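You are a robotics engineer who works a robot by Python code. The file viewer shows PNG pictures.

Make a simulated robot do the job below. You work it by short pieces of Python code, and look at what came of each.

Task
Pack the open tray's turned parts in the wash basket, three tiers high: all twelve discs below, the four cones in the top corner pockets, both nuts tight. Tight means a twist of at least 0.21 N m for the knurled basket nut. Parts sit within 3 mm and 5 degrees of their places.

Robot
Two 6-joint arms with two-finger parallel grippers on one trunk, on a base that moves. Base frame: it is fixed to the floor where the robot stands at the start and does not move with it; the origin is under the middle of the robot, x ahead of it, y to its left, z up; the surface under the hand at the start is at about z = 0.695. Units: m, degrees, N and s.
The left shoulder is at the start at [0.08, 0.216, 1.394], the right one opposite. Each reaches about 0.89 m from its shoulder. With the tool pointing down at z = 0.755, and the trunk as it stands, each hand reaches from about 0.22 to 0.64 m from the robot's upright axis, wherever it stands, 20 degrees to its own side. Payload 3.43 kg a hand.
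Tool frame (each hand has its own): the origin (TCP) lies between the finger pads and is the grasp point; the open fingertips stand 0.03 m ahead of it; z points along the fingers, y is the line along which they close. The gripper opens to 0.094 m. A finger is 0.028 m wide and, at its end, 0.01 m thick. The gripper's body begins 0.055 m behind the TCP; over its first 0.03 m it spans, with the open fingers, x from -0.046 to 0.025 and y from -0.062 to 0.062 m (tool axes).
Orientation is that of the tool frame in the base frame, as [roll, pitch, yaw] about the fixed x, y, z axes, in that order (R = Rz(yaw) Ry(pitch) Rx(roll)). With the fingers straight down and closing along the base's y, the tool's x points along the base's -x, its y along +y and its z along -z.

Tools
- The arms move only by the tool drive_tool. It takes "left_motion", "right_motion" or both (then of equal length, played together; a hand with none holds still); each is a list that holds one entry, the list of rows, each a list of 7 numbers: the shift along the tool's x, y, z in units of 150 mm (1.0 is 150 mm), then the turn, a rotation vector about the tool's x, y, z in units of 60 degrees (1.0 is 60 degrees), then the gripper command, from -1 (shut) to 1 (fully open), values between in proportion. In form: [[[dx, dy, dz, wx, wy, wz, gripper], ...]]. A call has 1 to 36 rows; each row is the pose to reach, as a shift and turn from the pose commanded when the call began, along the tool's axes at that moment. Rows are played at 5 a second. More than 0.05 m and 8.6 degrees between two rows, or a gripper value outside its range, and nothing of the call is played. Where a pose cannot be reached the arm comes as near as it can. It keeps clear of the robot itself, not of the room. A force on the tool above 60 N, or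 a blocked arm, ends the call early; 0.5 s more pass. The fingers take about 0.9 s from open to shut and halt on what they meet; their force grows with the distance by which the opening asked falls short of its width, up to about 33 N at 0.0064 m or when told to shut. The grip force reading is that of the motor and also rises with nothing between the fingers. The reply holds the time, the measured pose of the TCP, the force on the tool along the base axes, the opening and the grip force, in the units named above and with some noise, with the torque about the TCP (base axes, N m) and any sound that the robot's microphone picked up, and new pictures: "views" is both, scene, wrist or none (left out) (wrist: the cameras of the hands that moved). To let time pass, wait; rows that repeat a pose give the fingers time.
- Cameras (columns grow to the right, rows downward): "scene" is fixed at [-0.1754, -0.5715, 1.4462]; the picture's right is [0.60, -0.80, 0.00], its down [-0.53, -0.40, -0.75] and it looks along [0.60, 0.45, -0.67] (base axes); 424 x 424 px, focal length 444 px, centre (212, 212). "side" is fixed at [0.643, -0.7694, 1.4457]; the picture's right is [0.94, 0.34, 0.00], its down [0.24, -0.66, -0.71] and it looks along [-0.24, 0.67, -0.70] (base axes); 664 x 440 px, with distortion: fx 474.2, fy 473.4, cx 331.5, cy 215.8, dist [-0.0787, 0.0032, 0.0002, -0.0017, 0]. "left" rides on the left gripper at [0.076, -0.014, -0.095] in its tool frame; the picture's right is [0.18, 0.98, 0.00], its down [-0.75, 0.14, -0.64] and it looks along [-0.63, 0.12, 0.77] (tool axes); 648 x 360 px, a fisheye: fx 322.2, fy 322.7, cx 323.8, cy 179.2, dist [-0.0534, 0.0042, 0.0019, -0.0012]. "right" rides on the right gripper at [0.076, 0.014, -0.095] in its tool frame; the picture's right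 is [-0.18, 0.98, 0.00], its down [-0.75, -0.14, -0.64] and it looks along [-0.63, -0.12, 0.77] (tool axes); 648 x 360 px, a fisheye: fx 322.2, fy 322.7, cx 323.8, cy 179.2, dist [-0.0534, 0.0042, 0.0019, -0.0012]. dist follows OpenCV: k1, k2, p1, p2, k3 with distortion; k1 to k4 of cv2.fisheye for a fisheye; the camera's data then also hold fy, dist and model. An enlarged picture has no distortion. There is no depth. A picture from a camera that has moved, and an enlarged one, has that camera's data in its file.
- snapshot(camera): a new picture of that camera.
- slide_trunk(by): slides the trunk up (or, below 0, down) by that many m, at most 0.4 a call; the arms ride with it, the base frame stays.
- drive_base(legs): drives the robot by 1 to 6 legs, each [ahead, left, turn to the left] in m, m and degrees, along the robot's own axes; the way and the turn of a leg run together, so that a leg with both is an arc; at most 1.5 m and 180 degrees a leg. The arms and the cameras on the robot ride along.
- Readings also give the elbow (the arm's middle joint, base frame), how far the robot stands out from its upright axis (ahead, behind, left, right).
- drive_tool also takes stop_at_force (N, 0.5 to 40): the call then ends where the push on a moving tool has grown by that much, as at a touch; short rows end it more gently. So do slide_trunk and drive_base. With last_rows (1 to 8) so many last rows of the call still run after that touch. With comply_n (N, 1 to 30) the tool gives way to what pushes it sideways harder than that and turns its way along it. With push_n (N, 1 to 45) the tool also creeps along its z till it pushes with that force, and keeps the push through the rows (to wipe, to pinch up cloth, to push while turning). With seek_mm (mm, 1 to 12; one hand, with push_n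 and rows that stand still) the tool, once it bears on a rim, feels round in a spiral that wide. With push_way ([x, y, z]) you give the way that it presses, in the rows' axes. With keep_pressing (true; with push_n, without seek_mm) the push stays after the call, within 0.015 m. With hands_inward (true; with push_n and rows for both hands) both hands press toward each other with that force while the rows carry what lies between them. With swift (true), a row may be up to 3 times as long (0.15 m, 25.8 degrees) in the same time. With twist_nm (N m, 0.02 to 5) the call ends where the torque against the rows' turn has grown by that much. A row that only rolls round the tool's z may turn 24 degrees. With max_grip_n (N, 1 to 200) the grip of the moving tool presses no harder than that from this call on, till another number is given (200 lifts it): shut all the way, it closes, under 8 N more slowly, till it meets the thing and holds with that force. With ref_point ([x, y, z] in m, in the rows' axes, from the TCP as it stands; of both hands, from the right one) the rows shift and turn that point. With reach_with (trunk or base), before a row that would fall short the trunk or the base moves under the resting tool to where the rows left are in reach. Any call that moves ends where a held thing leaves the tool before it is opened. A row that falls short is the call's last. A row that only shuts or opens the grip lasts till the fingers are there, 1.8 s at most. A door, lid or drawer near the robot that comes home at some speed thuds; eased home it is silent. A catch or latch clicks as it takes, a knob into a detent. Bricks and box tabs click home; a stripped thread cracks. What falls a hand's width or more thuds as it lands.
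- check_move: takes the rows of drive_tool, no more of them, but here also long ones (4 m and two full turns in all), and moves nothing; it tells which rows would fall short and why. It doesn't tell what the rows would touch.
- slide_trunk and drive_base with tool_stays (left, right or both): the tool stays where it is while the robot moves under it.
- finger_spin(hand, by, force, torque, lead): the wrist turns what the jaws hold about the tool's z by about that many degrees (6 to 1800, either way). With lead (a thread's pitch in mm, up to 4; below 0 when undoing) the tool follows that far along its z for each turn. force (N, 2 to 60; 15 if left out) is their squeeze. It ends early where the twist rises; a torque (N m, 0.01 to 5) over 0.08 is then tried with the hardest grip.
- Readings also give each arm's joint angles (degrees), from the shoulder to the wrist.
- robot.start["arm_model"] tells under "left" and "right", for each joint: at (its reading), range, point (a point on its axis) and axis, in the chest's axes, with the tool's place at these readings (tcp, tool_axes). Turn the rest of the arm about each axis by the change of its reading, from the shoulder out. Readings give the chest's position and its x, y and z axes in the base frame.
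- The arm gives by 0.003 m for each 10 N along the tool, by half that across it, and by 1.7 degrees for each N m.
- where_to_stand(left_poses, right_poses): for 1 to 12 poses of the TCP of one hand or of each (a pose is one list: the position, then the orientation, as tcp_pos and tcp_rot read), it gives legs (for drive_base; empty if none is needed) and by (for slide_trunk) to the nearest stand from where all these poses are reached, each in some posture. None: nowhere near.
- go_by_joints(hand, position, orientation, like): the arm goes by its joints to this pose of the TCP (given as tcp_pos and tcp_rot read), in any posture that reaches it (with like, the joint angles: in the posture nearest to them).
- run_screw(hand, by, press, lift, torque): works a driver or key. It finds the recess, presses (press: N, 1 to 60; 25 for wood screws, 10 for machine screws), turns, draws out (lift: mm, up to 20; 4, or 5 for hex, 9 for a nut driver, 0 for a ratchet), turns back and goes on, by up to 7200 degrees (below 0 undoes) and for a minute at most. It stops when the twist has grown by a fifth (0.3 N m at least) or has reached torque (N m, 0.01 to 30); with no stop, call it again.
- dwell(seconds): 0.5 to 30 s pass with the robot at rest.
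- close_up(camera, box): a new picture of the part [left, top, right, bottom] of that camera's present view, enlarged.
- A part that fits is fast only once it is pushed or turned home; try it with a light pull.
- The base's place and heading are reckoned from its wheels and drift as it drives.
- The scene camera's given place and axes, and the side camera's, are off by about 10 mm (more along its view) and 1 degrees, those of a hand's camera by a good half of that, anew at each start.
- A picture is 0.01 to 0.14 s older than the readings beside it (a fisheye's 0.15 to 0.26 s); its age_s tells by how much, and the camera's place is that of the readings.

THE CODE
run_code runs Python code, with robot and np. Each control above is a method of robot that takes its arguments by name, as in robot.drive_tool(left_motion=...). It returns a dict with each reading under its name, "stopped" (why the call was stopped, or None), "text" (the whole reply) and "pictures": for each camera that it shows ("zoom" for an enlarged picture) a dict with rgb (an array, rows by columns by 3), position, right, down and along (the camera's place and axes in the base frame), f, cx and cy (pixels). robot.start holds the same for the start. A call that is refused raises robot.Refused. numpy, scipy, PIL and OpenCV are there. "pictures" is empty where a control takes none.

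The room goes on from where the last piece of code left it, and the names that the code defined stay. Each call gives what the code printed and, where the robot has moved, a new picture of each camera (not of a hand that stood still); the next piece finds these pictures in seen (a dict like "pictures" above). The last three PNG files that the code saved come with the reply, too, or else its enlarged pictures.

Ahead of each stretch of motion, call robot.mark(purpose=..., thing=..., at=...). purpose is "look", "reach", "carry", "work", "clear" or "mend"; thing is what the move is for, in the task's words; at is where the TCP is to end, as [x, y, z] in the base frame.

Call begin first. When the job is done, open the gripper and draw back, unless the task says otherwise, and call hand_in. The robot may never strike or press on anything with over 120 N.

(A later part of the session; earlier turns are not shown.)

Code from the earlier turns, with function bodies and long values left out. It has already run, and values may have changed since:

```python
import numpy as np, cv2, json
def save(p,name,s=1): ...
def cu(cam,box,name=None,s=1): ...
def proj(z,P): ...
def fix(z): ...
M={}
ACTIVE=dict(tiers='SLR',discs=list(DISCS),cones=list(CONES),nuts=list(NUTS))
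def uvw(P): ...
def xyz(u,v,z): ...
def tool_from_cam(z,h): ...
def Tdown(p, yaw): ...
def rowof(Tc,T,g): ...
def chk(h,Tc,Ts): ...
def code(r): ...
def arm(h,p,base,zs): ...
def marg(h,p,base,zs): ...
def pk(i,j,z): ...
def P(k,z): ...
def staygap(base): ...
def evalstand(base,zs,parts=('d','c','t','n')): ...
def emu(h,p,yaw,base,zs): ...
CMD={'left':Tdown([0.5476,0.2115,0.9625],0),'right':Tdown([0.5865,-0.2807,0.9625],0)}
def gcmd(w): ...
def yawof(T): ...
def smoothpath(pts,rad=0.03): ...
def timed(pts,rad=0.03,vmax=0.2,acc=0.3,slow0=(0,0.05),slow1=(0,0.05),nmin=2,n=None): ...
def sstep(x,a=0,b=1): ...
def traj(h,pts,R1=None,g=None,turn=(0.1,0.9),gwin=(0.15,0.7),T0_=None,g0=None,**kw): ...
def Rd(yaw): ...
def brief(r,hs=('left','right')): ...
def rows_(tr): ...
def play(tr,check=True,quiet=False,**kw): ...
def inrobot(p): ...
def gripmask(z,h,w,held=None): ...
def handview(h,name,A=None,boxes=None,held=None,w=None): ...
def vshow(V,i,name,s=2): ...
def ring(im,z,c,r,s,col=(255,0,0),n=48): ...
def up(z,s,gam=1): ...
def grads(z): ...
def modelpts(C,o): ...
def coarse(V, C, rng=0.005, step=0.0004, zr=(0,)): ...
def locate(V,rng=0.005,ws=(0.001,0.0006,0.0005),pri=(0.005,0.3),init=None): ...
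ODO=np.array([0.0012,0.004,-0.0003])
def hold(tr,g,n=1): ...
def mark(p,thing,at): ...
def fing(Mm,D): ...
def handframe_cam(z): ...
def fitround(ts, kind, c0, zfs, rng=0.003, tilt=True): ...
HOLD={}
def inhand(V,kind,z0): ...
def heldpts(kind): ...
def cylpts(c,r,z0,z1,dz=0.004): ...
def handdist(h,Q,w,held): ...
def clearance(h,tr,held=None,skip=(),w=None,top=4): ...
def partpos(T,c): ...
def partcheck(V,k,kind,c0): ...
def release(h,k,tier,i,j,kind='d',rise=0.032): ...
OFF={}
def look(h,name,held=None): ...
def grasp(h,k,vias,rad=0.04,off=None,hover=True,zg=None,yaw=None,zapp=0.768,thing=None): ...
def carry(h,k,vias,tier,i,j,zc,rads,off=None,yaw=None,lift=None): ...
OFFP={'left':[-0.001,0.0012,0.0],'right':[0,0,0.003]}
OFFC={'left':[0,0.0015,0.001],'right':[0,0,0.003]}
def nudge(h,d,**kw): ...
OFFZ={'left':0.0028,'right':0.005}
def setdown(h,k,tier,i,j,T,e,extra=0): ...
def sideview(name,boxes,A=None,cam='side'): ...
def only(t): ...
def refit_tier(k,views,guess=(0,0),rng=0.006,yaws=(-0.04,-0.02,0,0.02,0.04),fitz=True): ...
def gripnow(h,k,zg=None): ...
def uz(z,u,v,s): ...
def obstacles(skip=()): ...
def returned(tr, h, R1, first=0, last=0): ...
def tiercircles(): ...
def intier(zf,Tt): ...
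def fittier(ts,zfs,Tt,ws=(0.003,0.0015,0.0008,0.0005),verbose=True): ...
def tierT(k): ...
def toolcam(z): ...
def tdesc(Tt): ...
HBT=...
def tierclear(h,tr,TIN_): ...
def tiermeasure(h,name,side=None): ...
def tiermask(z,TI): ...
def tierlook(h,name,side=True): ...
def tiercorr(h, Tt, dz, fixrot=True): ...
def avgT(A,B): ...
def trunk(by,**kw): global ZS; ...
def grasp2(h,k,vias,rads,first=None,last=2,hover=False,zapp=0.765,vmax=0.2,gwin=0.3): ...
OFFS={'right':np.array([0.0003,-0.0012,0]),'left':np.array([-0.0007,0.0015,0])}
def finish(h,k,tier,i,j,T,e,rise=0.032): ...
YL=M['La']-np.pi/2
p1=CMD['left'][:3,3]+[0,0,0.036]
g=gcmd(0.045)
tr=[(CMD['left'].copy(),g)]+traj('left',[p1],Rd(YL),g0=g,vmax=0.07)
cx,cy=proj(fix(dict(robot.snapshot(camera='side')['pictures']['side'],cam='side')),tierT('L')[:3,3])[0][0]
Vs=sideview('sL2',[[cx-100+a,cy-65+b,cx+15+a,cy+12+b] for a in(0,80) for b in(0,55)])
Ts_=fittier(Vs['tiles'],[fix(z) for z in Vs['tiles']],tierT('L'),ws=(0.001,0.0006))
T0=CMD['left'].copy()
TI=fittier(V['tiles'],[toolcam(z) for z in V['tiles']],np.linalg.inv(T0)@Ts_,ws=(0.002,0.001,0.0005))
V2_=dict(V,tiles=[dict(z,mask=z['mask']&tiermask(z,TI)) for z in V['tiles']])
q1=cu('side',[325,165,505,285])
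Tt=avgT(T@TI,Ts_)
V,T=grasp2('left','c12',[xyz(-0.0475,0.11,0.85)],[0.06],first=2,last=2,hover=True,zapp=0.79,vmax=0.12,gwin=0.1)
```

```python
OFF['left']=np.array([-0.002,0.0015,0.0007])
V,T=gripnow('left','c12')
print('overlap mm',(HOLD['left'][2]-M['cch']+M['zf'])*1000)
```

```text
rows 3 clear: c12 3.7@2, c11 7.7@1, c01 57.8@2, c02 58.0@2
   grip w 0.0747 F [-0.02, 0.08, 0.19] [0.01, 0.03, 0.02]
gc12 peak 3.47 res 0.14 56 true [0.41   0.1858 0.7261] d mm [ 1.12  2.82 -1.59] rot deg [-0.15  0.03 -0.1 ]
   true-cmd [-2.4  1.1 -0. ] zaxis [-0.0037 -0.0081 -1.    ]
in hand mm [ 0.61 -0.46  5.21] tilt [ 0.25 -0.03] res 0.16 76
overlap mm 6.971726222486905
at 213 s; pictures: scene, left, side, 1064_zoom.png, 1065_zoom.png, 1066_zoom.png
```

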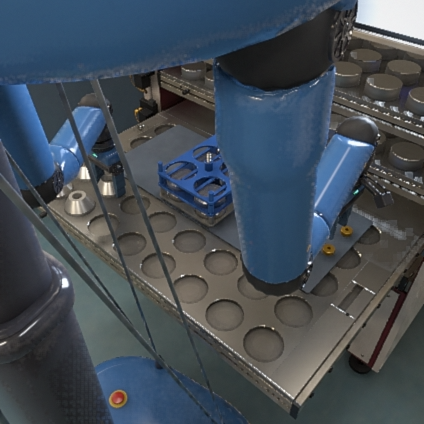

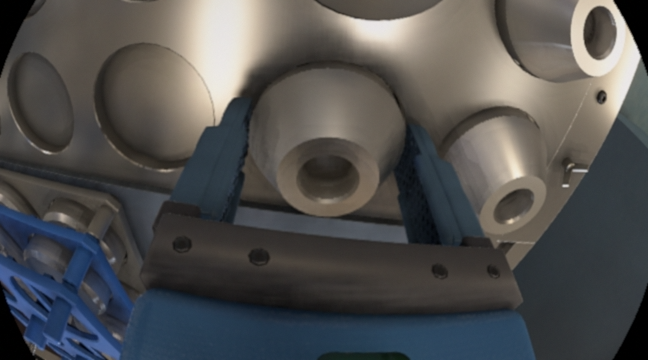

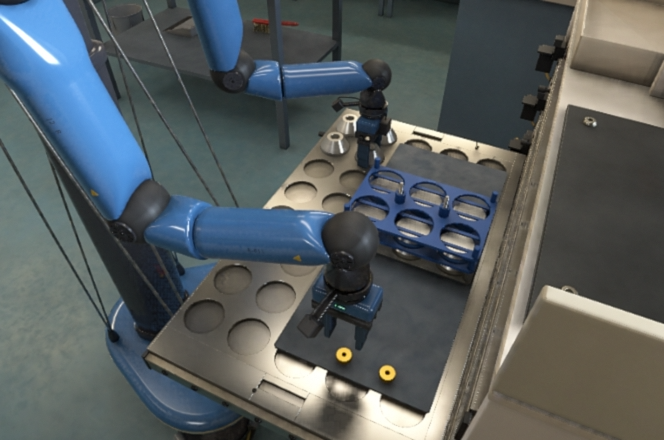

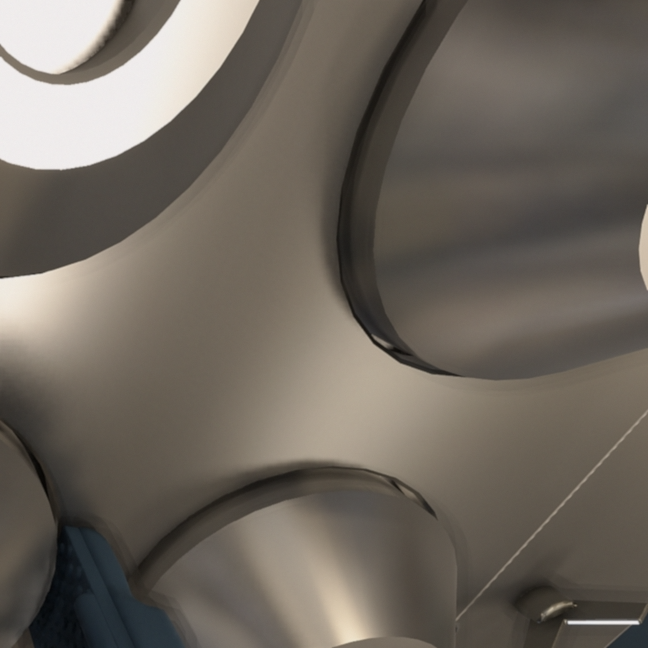

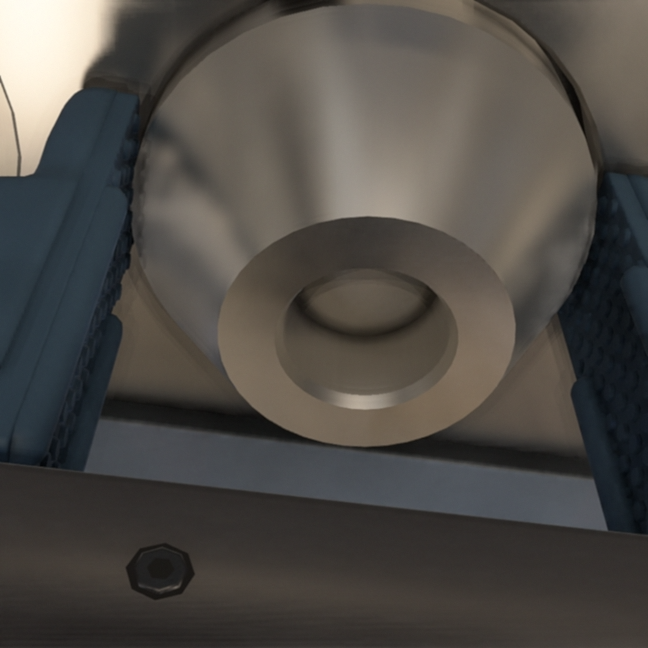

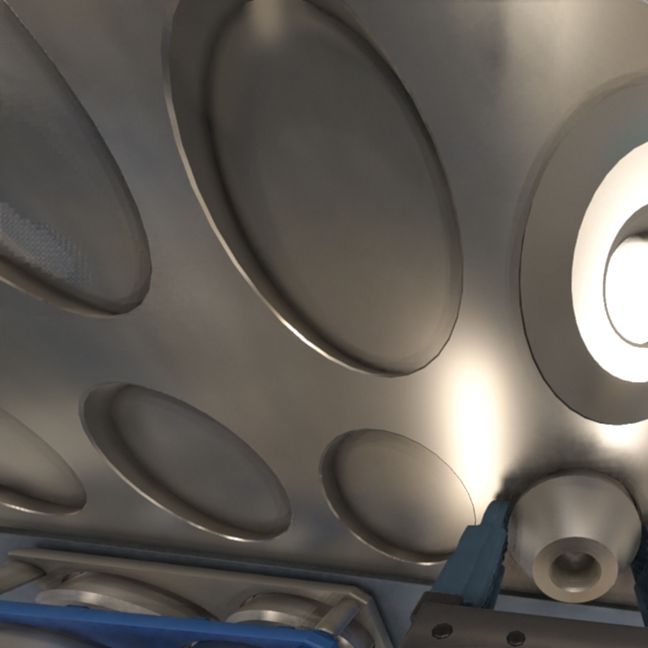

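```python
OFFC['left']=[-0.0018,0.0014,-0.0012]
V,T,e=carry('left','c12',[xyz(-0.13,0.185,0.868),xyz(-0.03,0.08,0.888)],'L',1,-1,0.895,[0.04,0.04,0.04,0.02],lift=0.80)
vshow(V,1,'a.png')
cx,cy=proj(fix(dict(robot.snapshot(camera='side')['pictures']['side'],cam='side')),T[:3,3]-[0,0,0.03])[0][0]
q1=cu('side',[cx-45,cy-30,cx+45,cy+30]);q1['cam']='side';save(q1,'b.png',2)
```

```text
rows 21 clear: Lplate 6.5@20, Lpost1-1 6.6@18, c11 13.2@0, rod1 13.4@16
   held w 0.0747 F [0.14, -0.15, -4.52]
pc12 peak 1.84 res 0.31 233 true [ 0.6761 -0.107   0.8301] d mm [ 0.62  2.83 -0.87] rot deg [-0.03  0.01 -0.21]
   true-cmd [-1.1  1.6 -0.3] zaxis [-0.0027 -0.0051 -1.    ]
in hand mm [ 0.67 -0.46  5.19] tilt [ 0.3 -0. ] res 0.15 79
   corr mm [-0.81 -0.27]
at 217 s; pictures: scene, left, side, a.png, b.png
```

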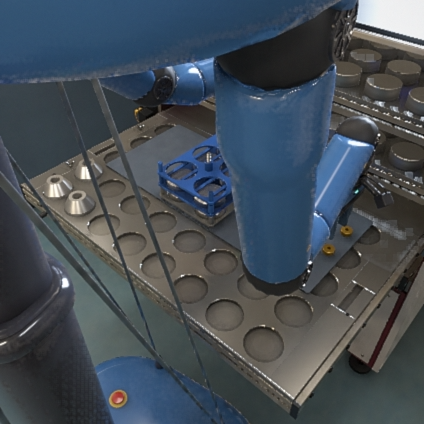

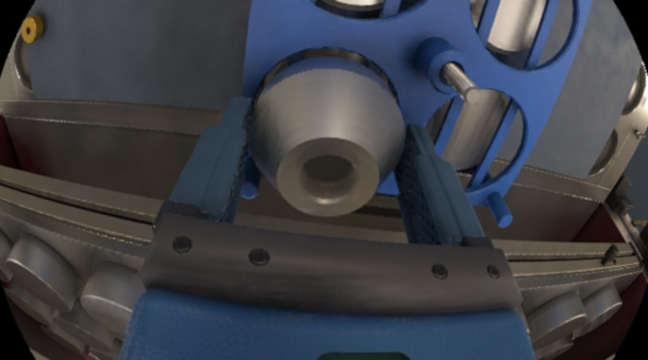

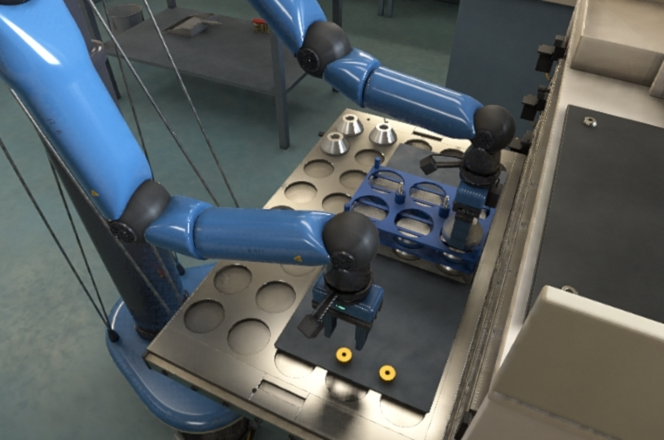

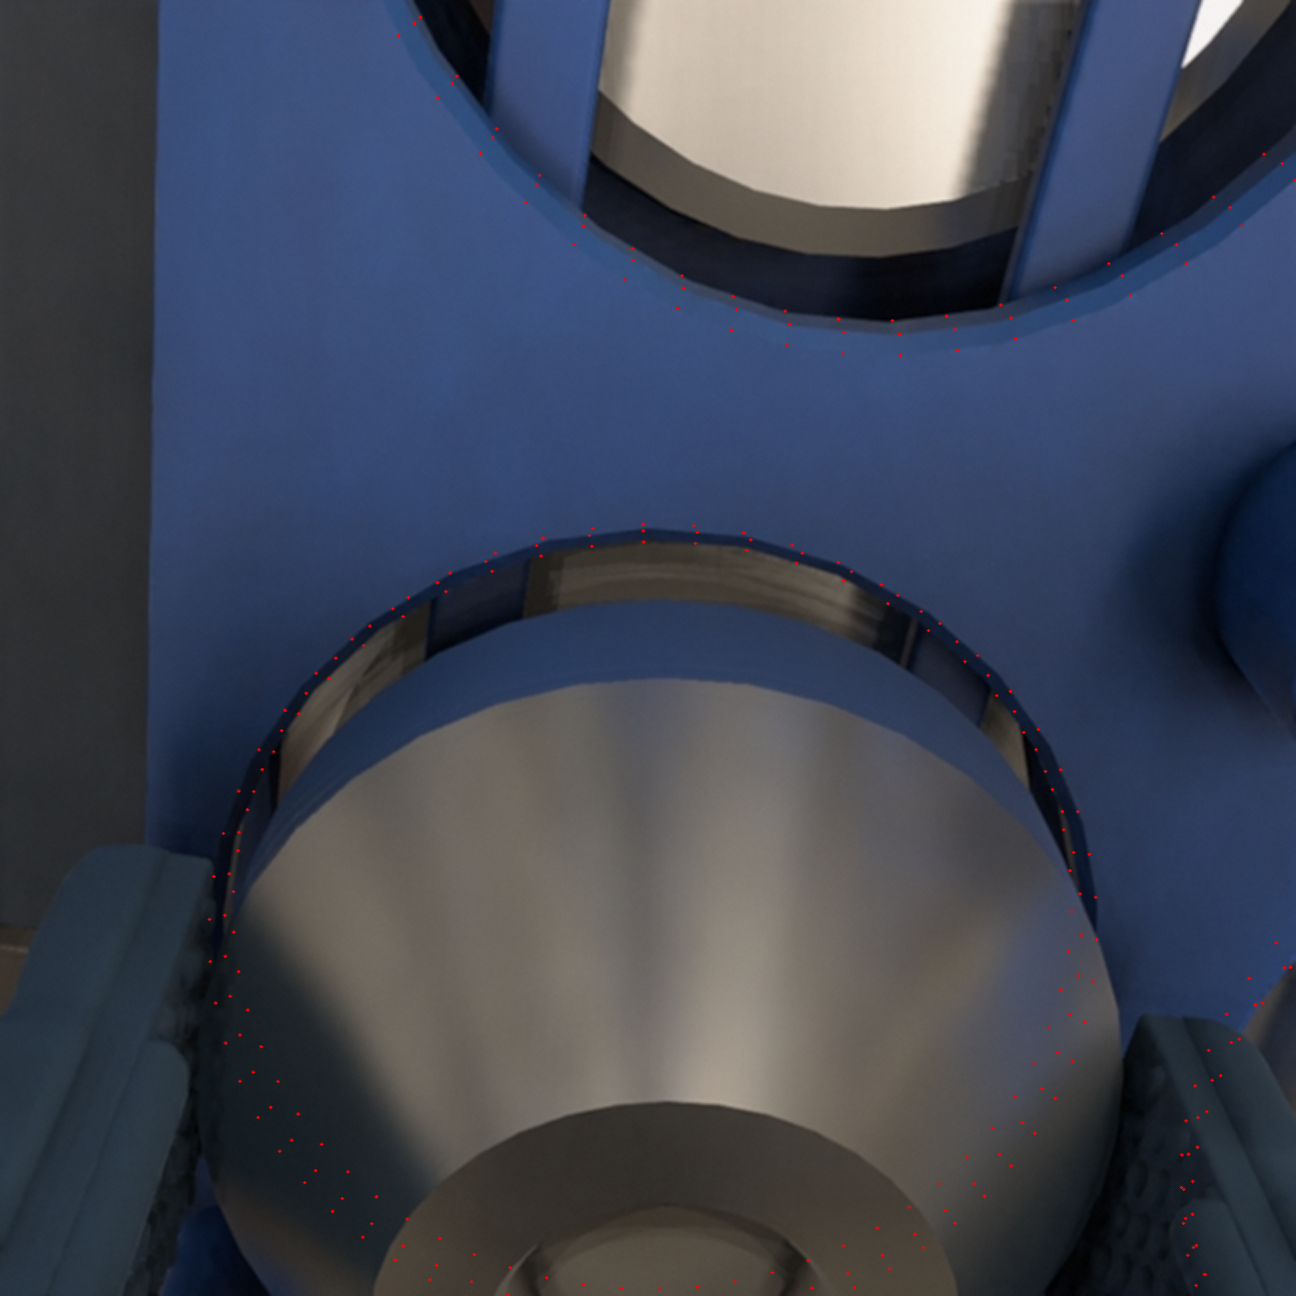

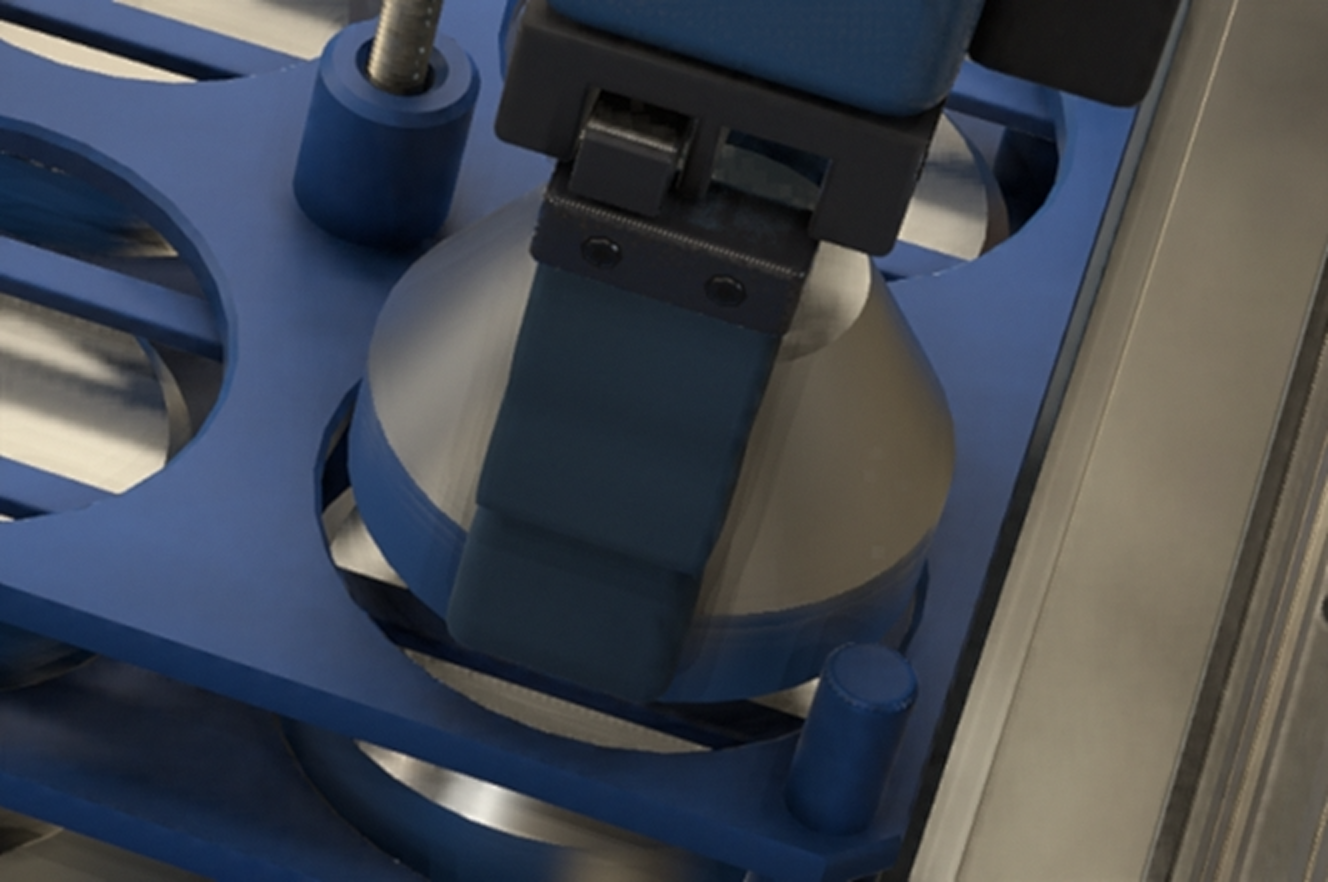

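```python
OFFS['left']=np.array([-0.0015,0.002,0])
V=finish('left','c12','L',1,-1,T,e,rise=0.042)
vshow(V,1,'a.png')
```

```text
sc12 peak 1.88 res 0.31 203 true [ 0.6746 -0.108   0.8177] d mm [ 0.59  3.04 -0.78] rot deg [ 0.09 -0.03 -0.11]
   true-cmd [-1.9  1.2  2.1] zaxis [-0.0025 -0.0052 -1.    ]
in hand mm [ 0.66 -0.46  5.19] tilt [ 0.28 -0.03] res 0.13 79
   set: off mm [-0.67 -0.66 -0.09] F [0.24, -0.61, -1.21] [-0.01, 0.06, -0.02]
rc12 peak 2.11 res 0.28 315 true [ 0.6744 -0.1065  0.8589] d mm [ 0.88  3.24 -0.82] rot deg [-0.12  0.01 -0.12]
SEAT c12: off mm [-0.84 -0.62 -0.41] tilt [-0.15  0.18] res 0.11 81 | true-cmd [-2.2  2.6  1.4] F [0.0, -0.5, -0.1]
at 221 s; pictures: scene, left, side, a.png
```

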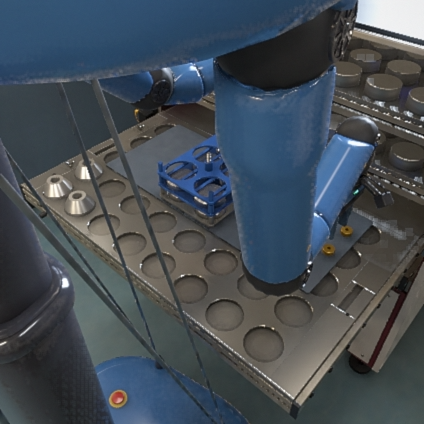

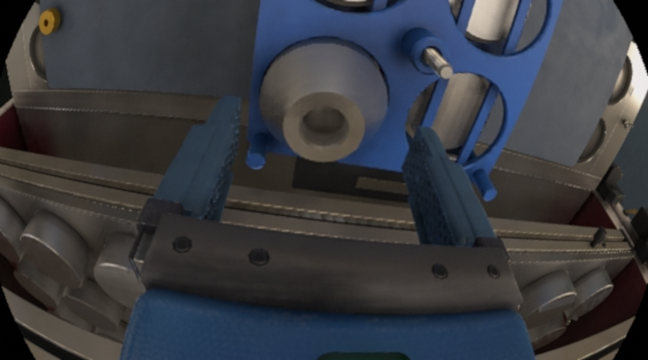

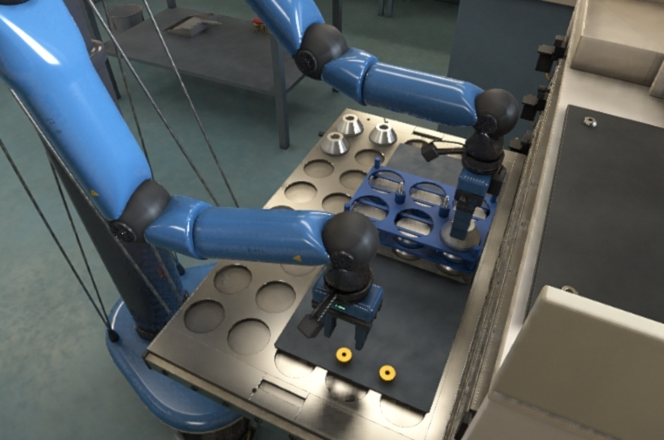

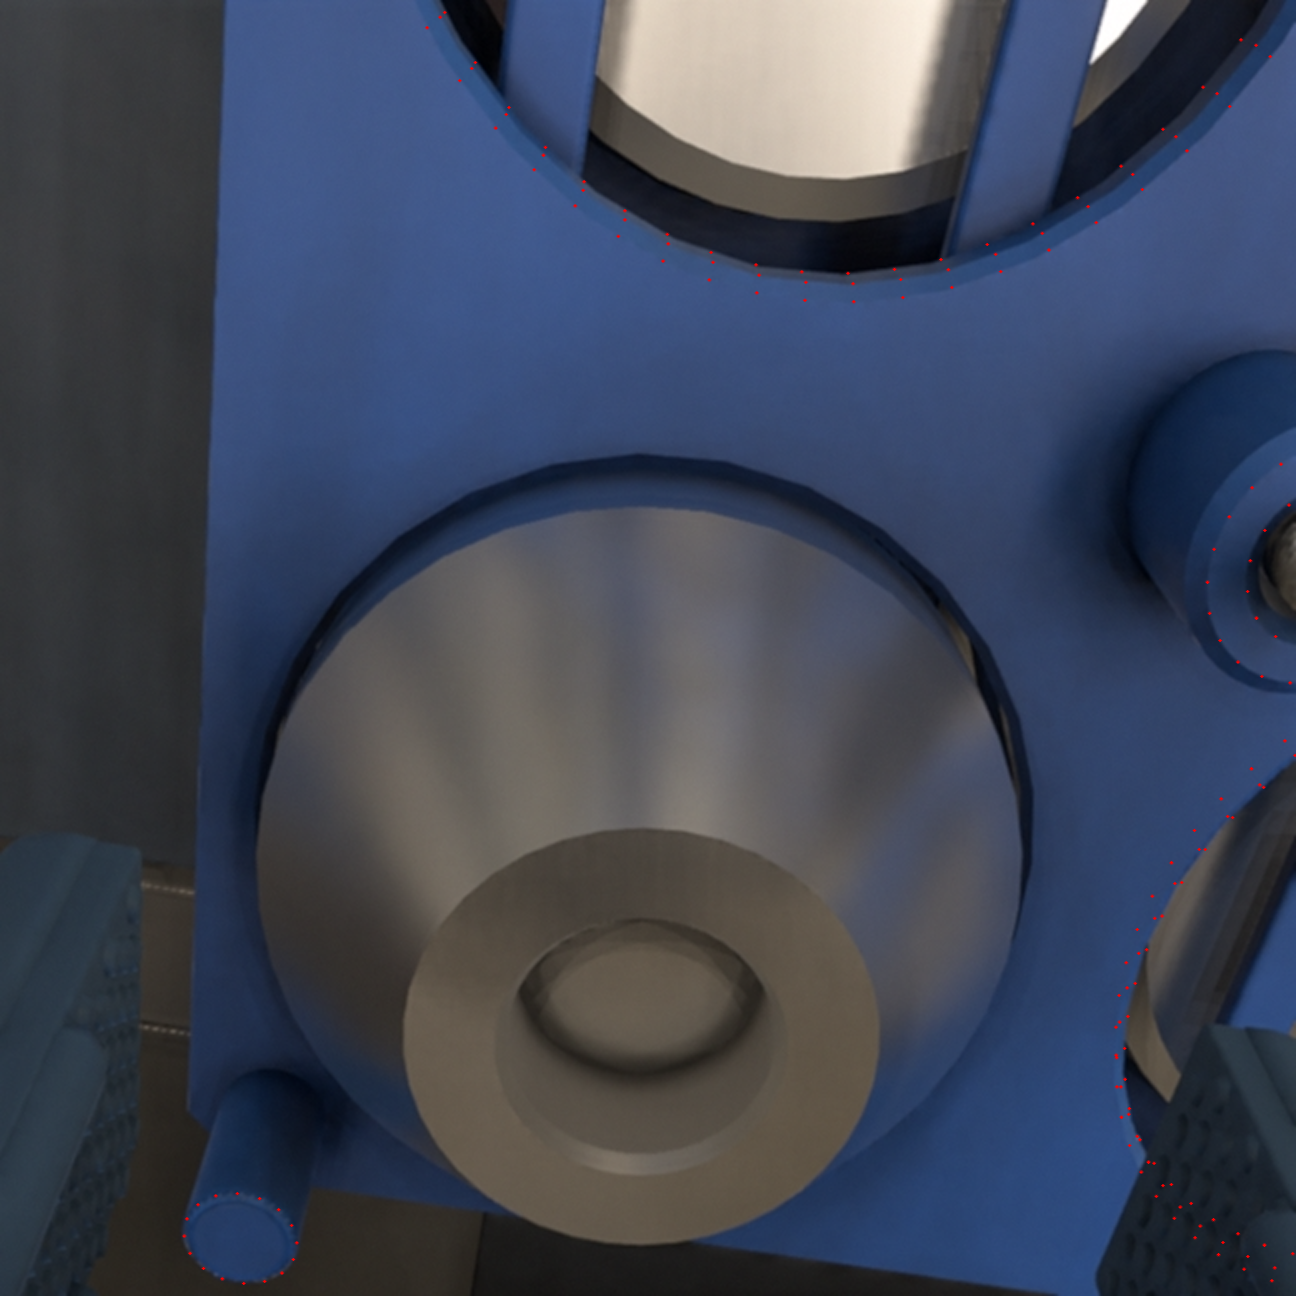

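```python
OFFP['left']=[-0.0021,0.0014,0.0007]
V,T=grasp2('left','c11',[xyz(0.09,-0.042,0.880),xyz(-0.03,0.11,0.876)],[0.012,0.08],zapp=0.80)
print('overlap mm',(HOLD['left'][2]-M['cch']+M['zf'])*1000)
```

```text
rows 20 clear: c11 3.8@18, rod1 15.1@5, cabinet 22.4@0, c12 22.6@0
   grip w 0.0751 F [0.06, 1.62, 0.46] [-0.03, 0.06, -0.02]
gc11 peak 3.56 res 0.24 71 true [0.4207 0.2832 0.7269] d mm [ 1.8   2.92 -0.95] rot deg [-0.03 -0.   -0.12]
   true-cmd [-2.2  1.   0.7] zaxis [-0.0055 -0.005  -1.    ]
in hand mm [ 0.38 -0.45  4.19] tilt [ 0.29 -0.01] res 0.17 76
overlap mm 5.946588741099236
at 226 s; pictures: scene, left, side, 1097_zoom.png, 1098_zoom.png, 1099_zoom.png
```

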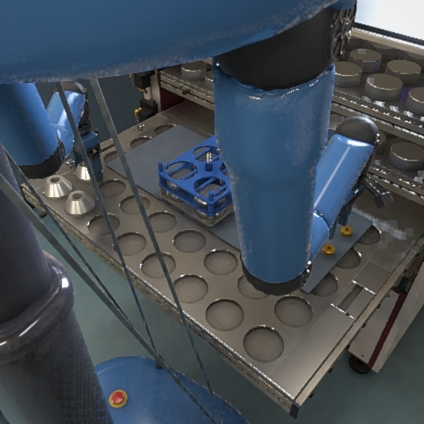

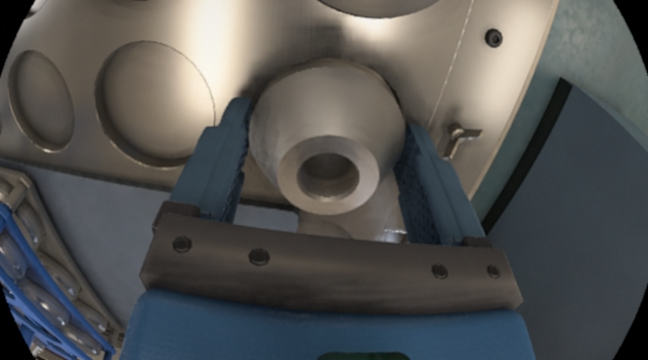

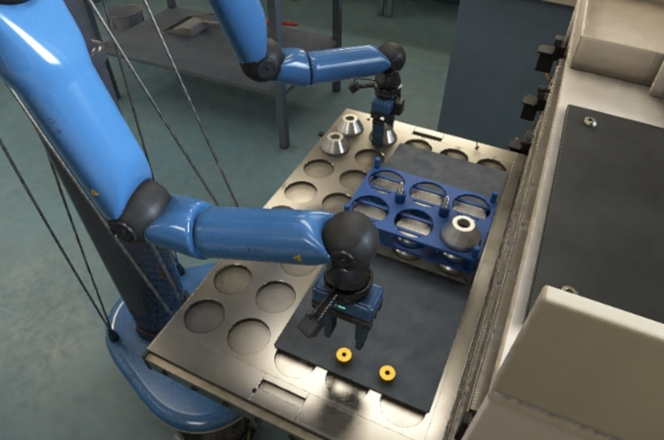

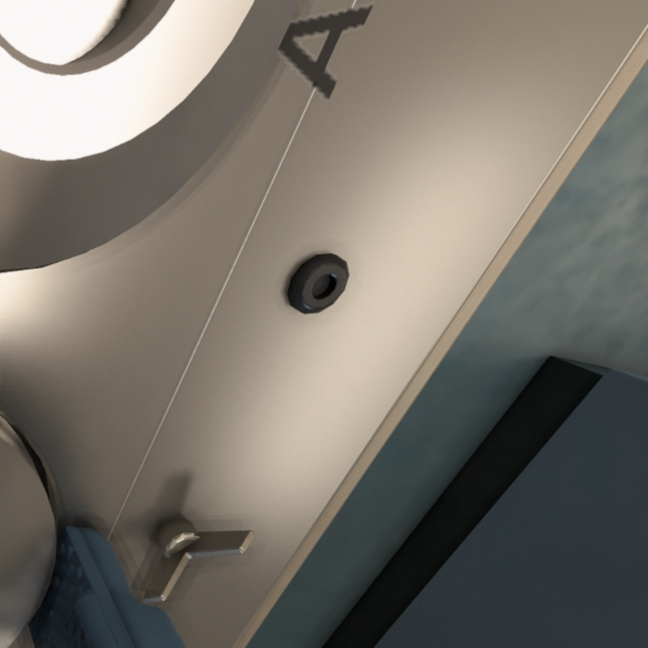

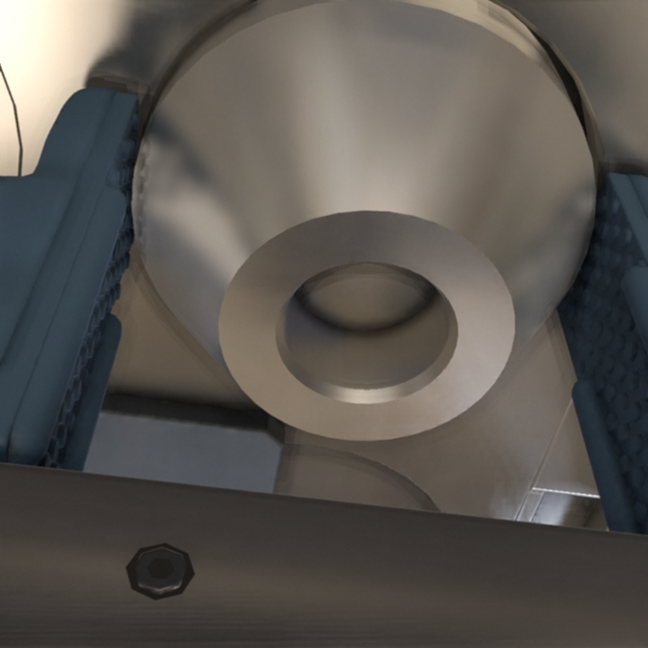

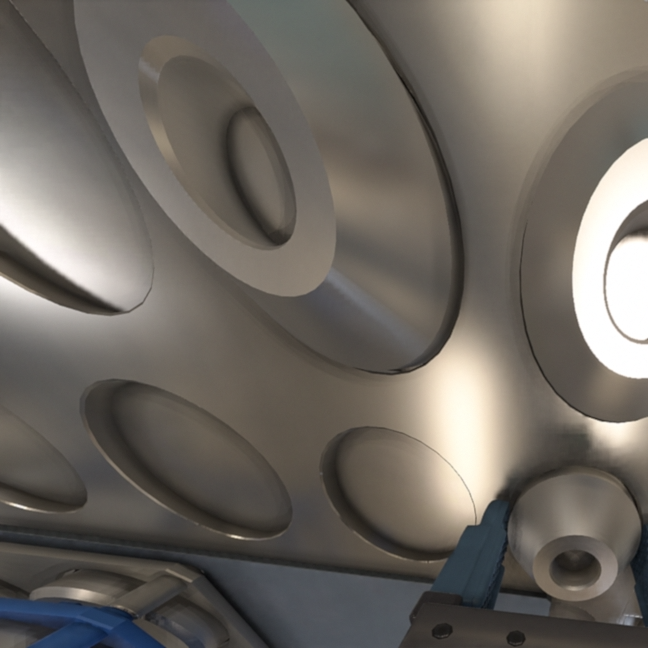

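```python
OFFC['left']=[-0.0015,0.0015,-0.0008];OFFZ['left']=0.0026;OFFS['left']=np.array([-0.0018,0.0015,0])
V,T,e=carry('left','c11',[xyz(-0.02,0.16,0.868)],'L',1,1,0.873,[0.04,0.06,0.02],lift=0.795)
V=finish('left','c11','L',1,1,T,e,rise=0.042)
```

```text
rows 19 clear: Lplate 6.2@18, Lpost11 7.8@17, c12 10.8@18, Lhub1 18.4@16
   held w 0.0751 F [-0.17, -0.09, -3.9]
pc11 peak 1.66 res 0.31 393 true [ 0.6862 -0.0119  0.8306] d mm [ 0.81  2.93 -2.15] rot deg [ 0.08  0.11 -0.16]
   true-cmd [-0.4  2.4 -0.4] zaxis [-0.0047 -0.0035 -1.    ]
in hand mm [ 0.4  -0.48  4.22] tilt [ 0.29 -0.04] res 0.13 76
   corr mm [-1.1  -0.92]
sc11 peak 1.84 res 0.35 365 true [ 0.6836 -0.0123  0.8185] d mm [ 1.26  3.75 -0.87] rot deg [ 0.    0.03 -0.22]
   true-cmd [-2.6  2.5  2.4] zaxis [-0.0044 -0.0038 -1.    ]
in hand mm [ 0.4  -0.47  4.21] tilt [ 0.28 -0.06] res 0.15 77
   set: off mm [-1.48  0.54 -0.21] F [1.71, -0.14, -1.48] [-0.06, 0.03, -0.05]
rc11 peak 1.81 res 0.28 417 true [ 0.6829 -0.0118  0.8588] d mm [-0.18  3.08 -0.05] rot deg [-0.04 -0.16 -0.16]
SEAT c11: off mm [-1.46  0.6  -0.5 ] tilt [-0.06  0.21] res 0.14 81 | true-cmd [-3.3  3.   0.7] F [-0.3, 0.3, -0.2]
at 235 s; pictures: scene, left, side, 1119_zoom.png, 1120_zoom.png, 1121_zoom.png
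```

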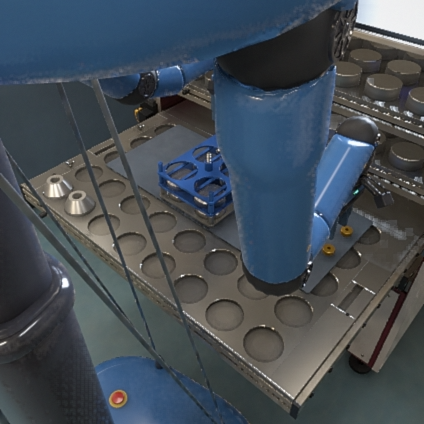

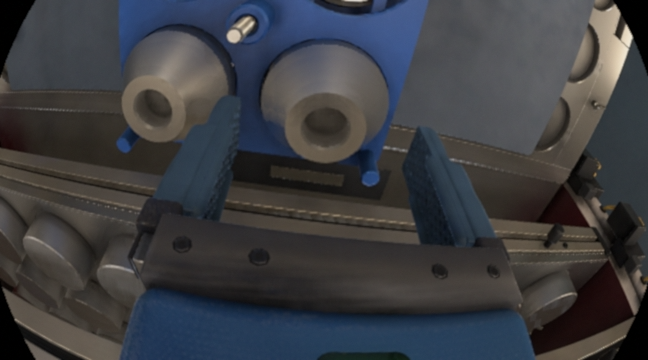

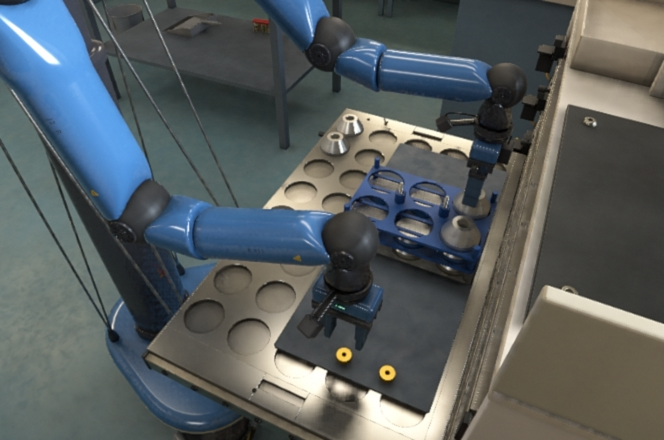

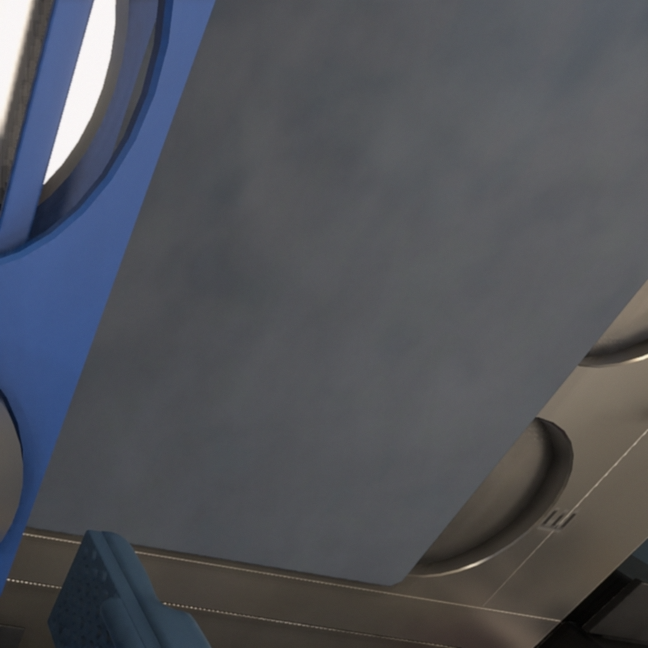

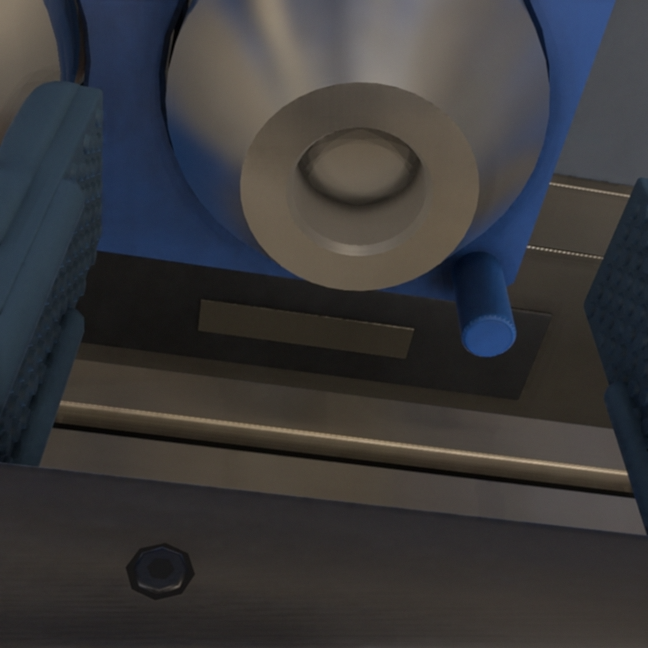

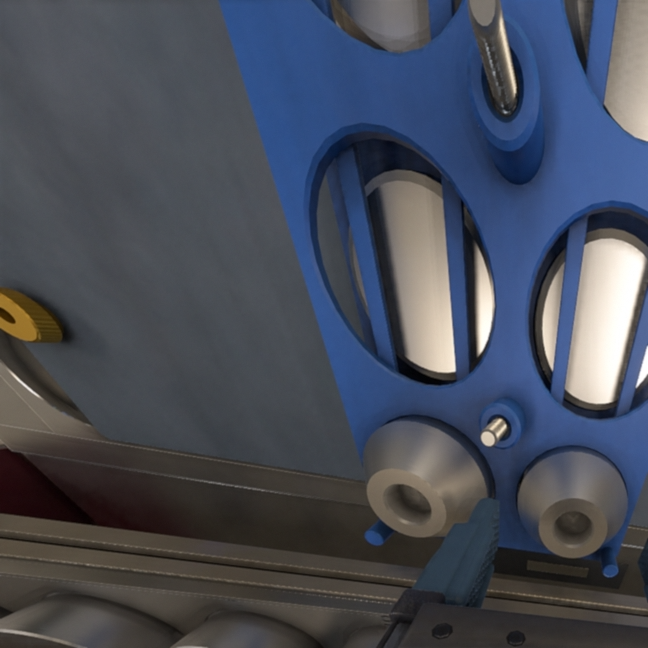

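```python
V,T=grasp2('left','c02',[xyz(0.085,0.06,0.870),xyz(-0.09,0.14,0.860)],[0.012,0.08],zapp=0.80)
print('overlap mm',(HOLD['left'][2]-M['cch']+M['zf'])*1000)
```

```text
rows 19 clear: c02 3.8@18, c01 7.5@17, Lpost-11 12.9@8, rod1 13.1@2
   grip w 0.0751 F [-0.37, -0.34, -0.08] [0.04, -0.03, 0.03]
gc02 peak 2.56 res 0.17 20 true [0.3127 0.1962 0.7282] d mm [1.4  3.53 0.21] rot deg [ 0.03 -0.03  0.01]
   true-cmd [-0.8  1.1  2. ] zaxis [-0.0062 -0.004  -1.    ]
in hand mm [-0.95 -0.42  3.09] tilt [ 0.21 -0.11] res 0.14 67
overlap mm 4.8487782844913
at 240 s; pictures: scene, left, side, 1127_zoom.png, 1128_zoom.png, 1129_zoom.png
```

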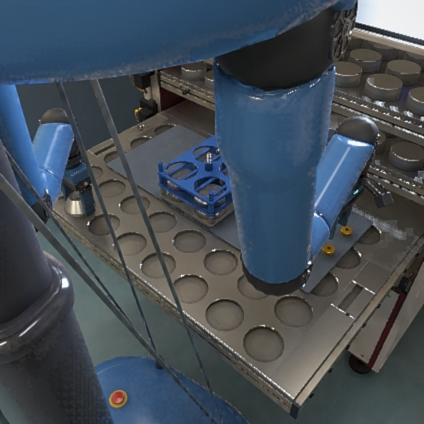

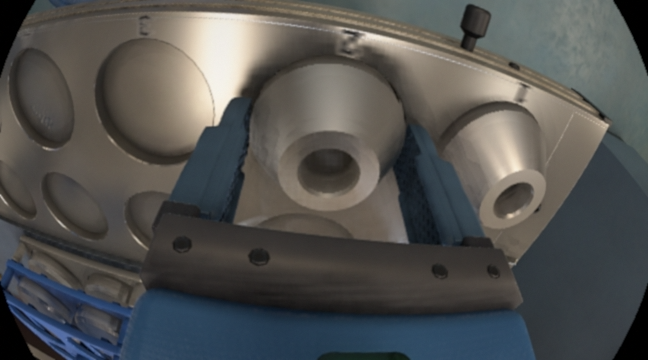

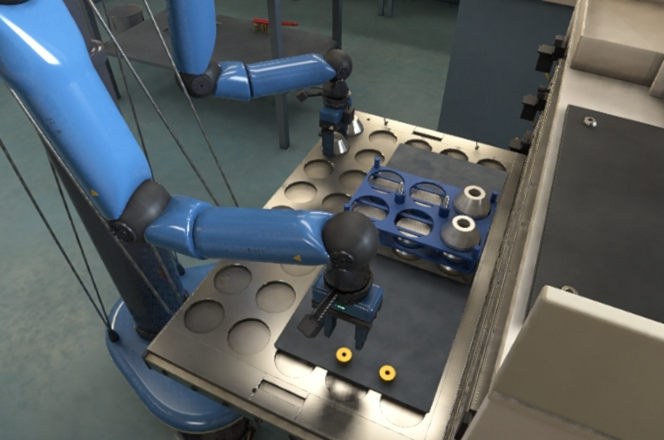

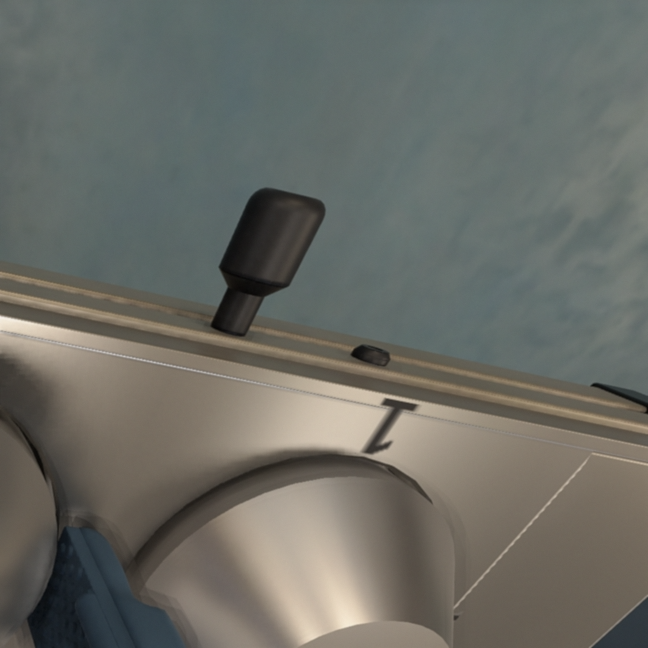

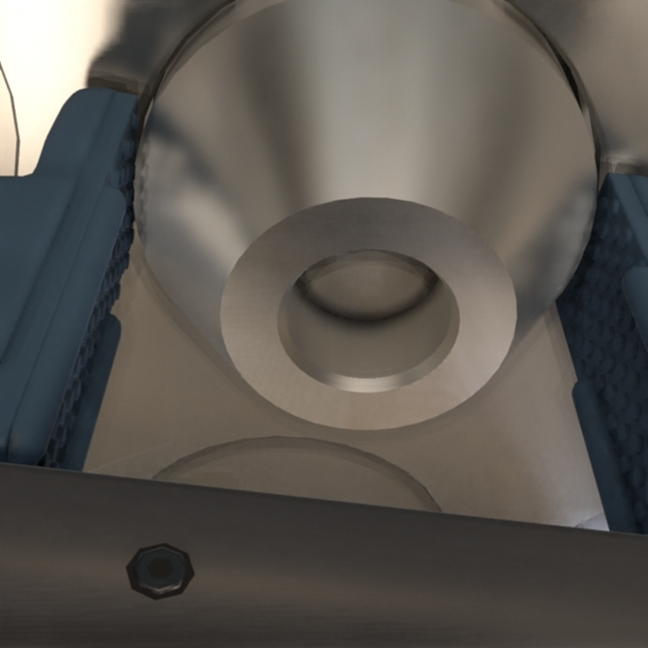

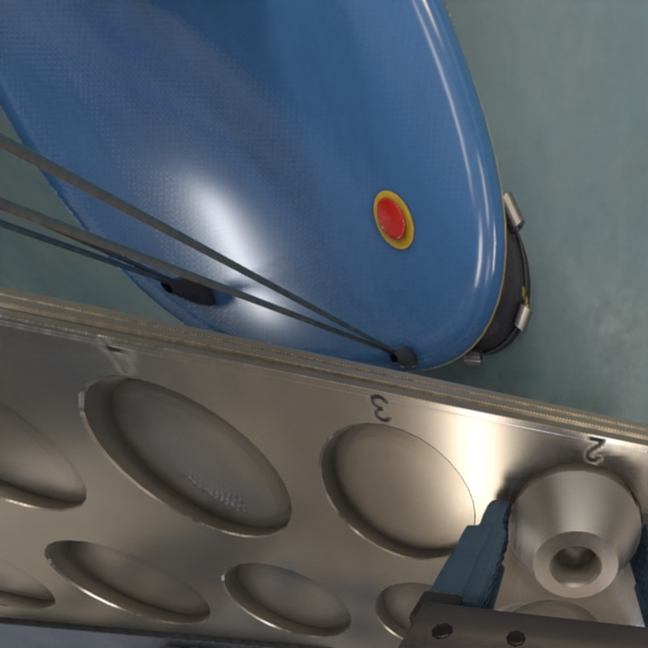

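```python
OFFC['left']=[-0.0013,0.0017,-0.0006];OFFS['left']=np.array([-0.002,0.0018,0])
V,T,e=carry('left','c02',[xyz(-0.205,0.04,0.858)],'L',-1,-1,0.876,[0.04,0.06,0.02],lift=0.795)
V=finish('left','c02','L',-1,-1,T,e,rise=0.04)
```

```text
rows 18 clear: Lplate 5.6@17, Lpost-1-1 9.1@15, c01 13.0@0, Lhub-1 17.9@16
   held w 0.0751 F [0.38, 0.2, -4.39]
pc02 peak 1.78 res 0.39 238 true [ 0.4894 -0.0874  0.8336] d mm [1.91 3.95 1.35] rot deg [ 0.04 -0.09 -0.18]
   true-cmd [0.1 2.7 1.6] zaxis [-0.0017 -0.0052 -1.    ]
in hand mm [-0.9  -0.43  3.11] tilt [ 0.22 -0.07] res 0.13 73
   corr mm [-1.44 -1.03]
sc02 peak 1.70 res 0.31 130 true [ 0.4869 -0.0889  0.8197] d mm [ 1.32  3.91 -0.64] rot deg [-0.01 -0.02 -0.12]
   true-cmd [-2.   1.8  2.4] zaxis [-0.0018 -0.0057 -1.    ]
in hand mm [-0.91 -0.44  3.11] tilt [ 0.23 -0.04] res 0.12 72
   set: off mm [-1.04 -0.49 -0.15] F [0.19, 0.21, -4.18] [-0.01, 0.03, 0.02]
rc02 peak 1.60 res 0.30 297 true [ 0.4873 -0.0884  0.86  ] d mm [ 0.99  3.53 -1.14] rot deg [ 0.06 -0.07 -0.29]
SEAT c02: off mm [-1.26 -0.49 -0.4 ] tilt [0.03 0.09] res 0.14 81 | true-cmd [-1.7  2.3  2.8] F [-1.6, 0.0, -0.2]
at 247 s; pictures: scene, left, side, 1149_zoom.png, 1150_zoom.png, 1151_zoom.png
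```

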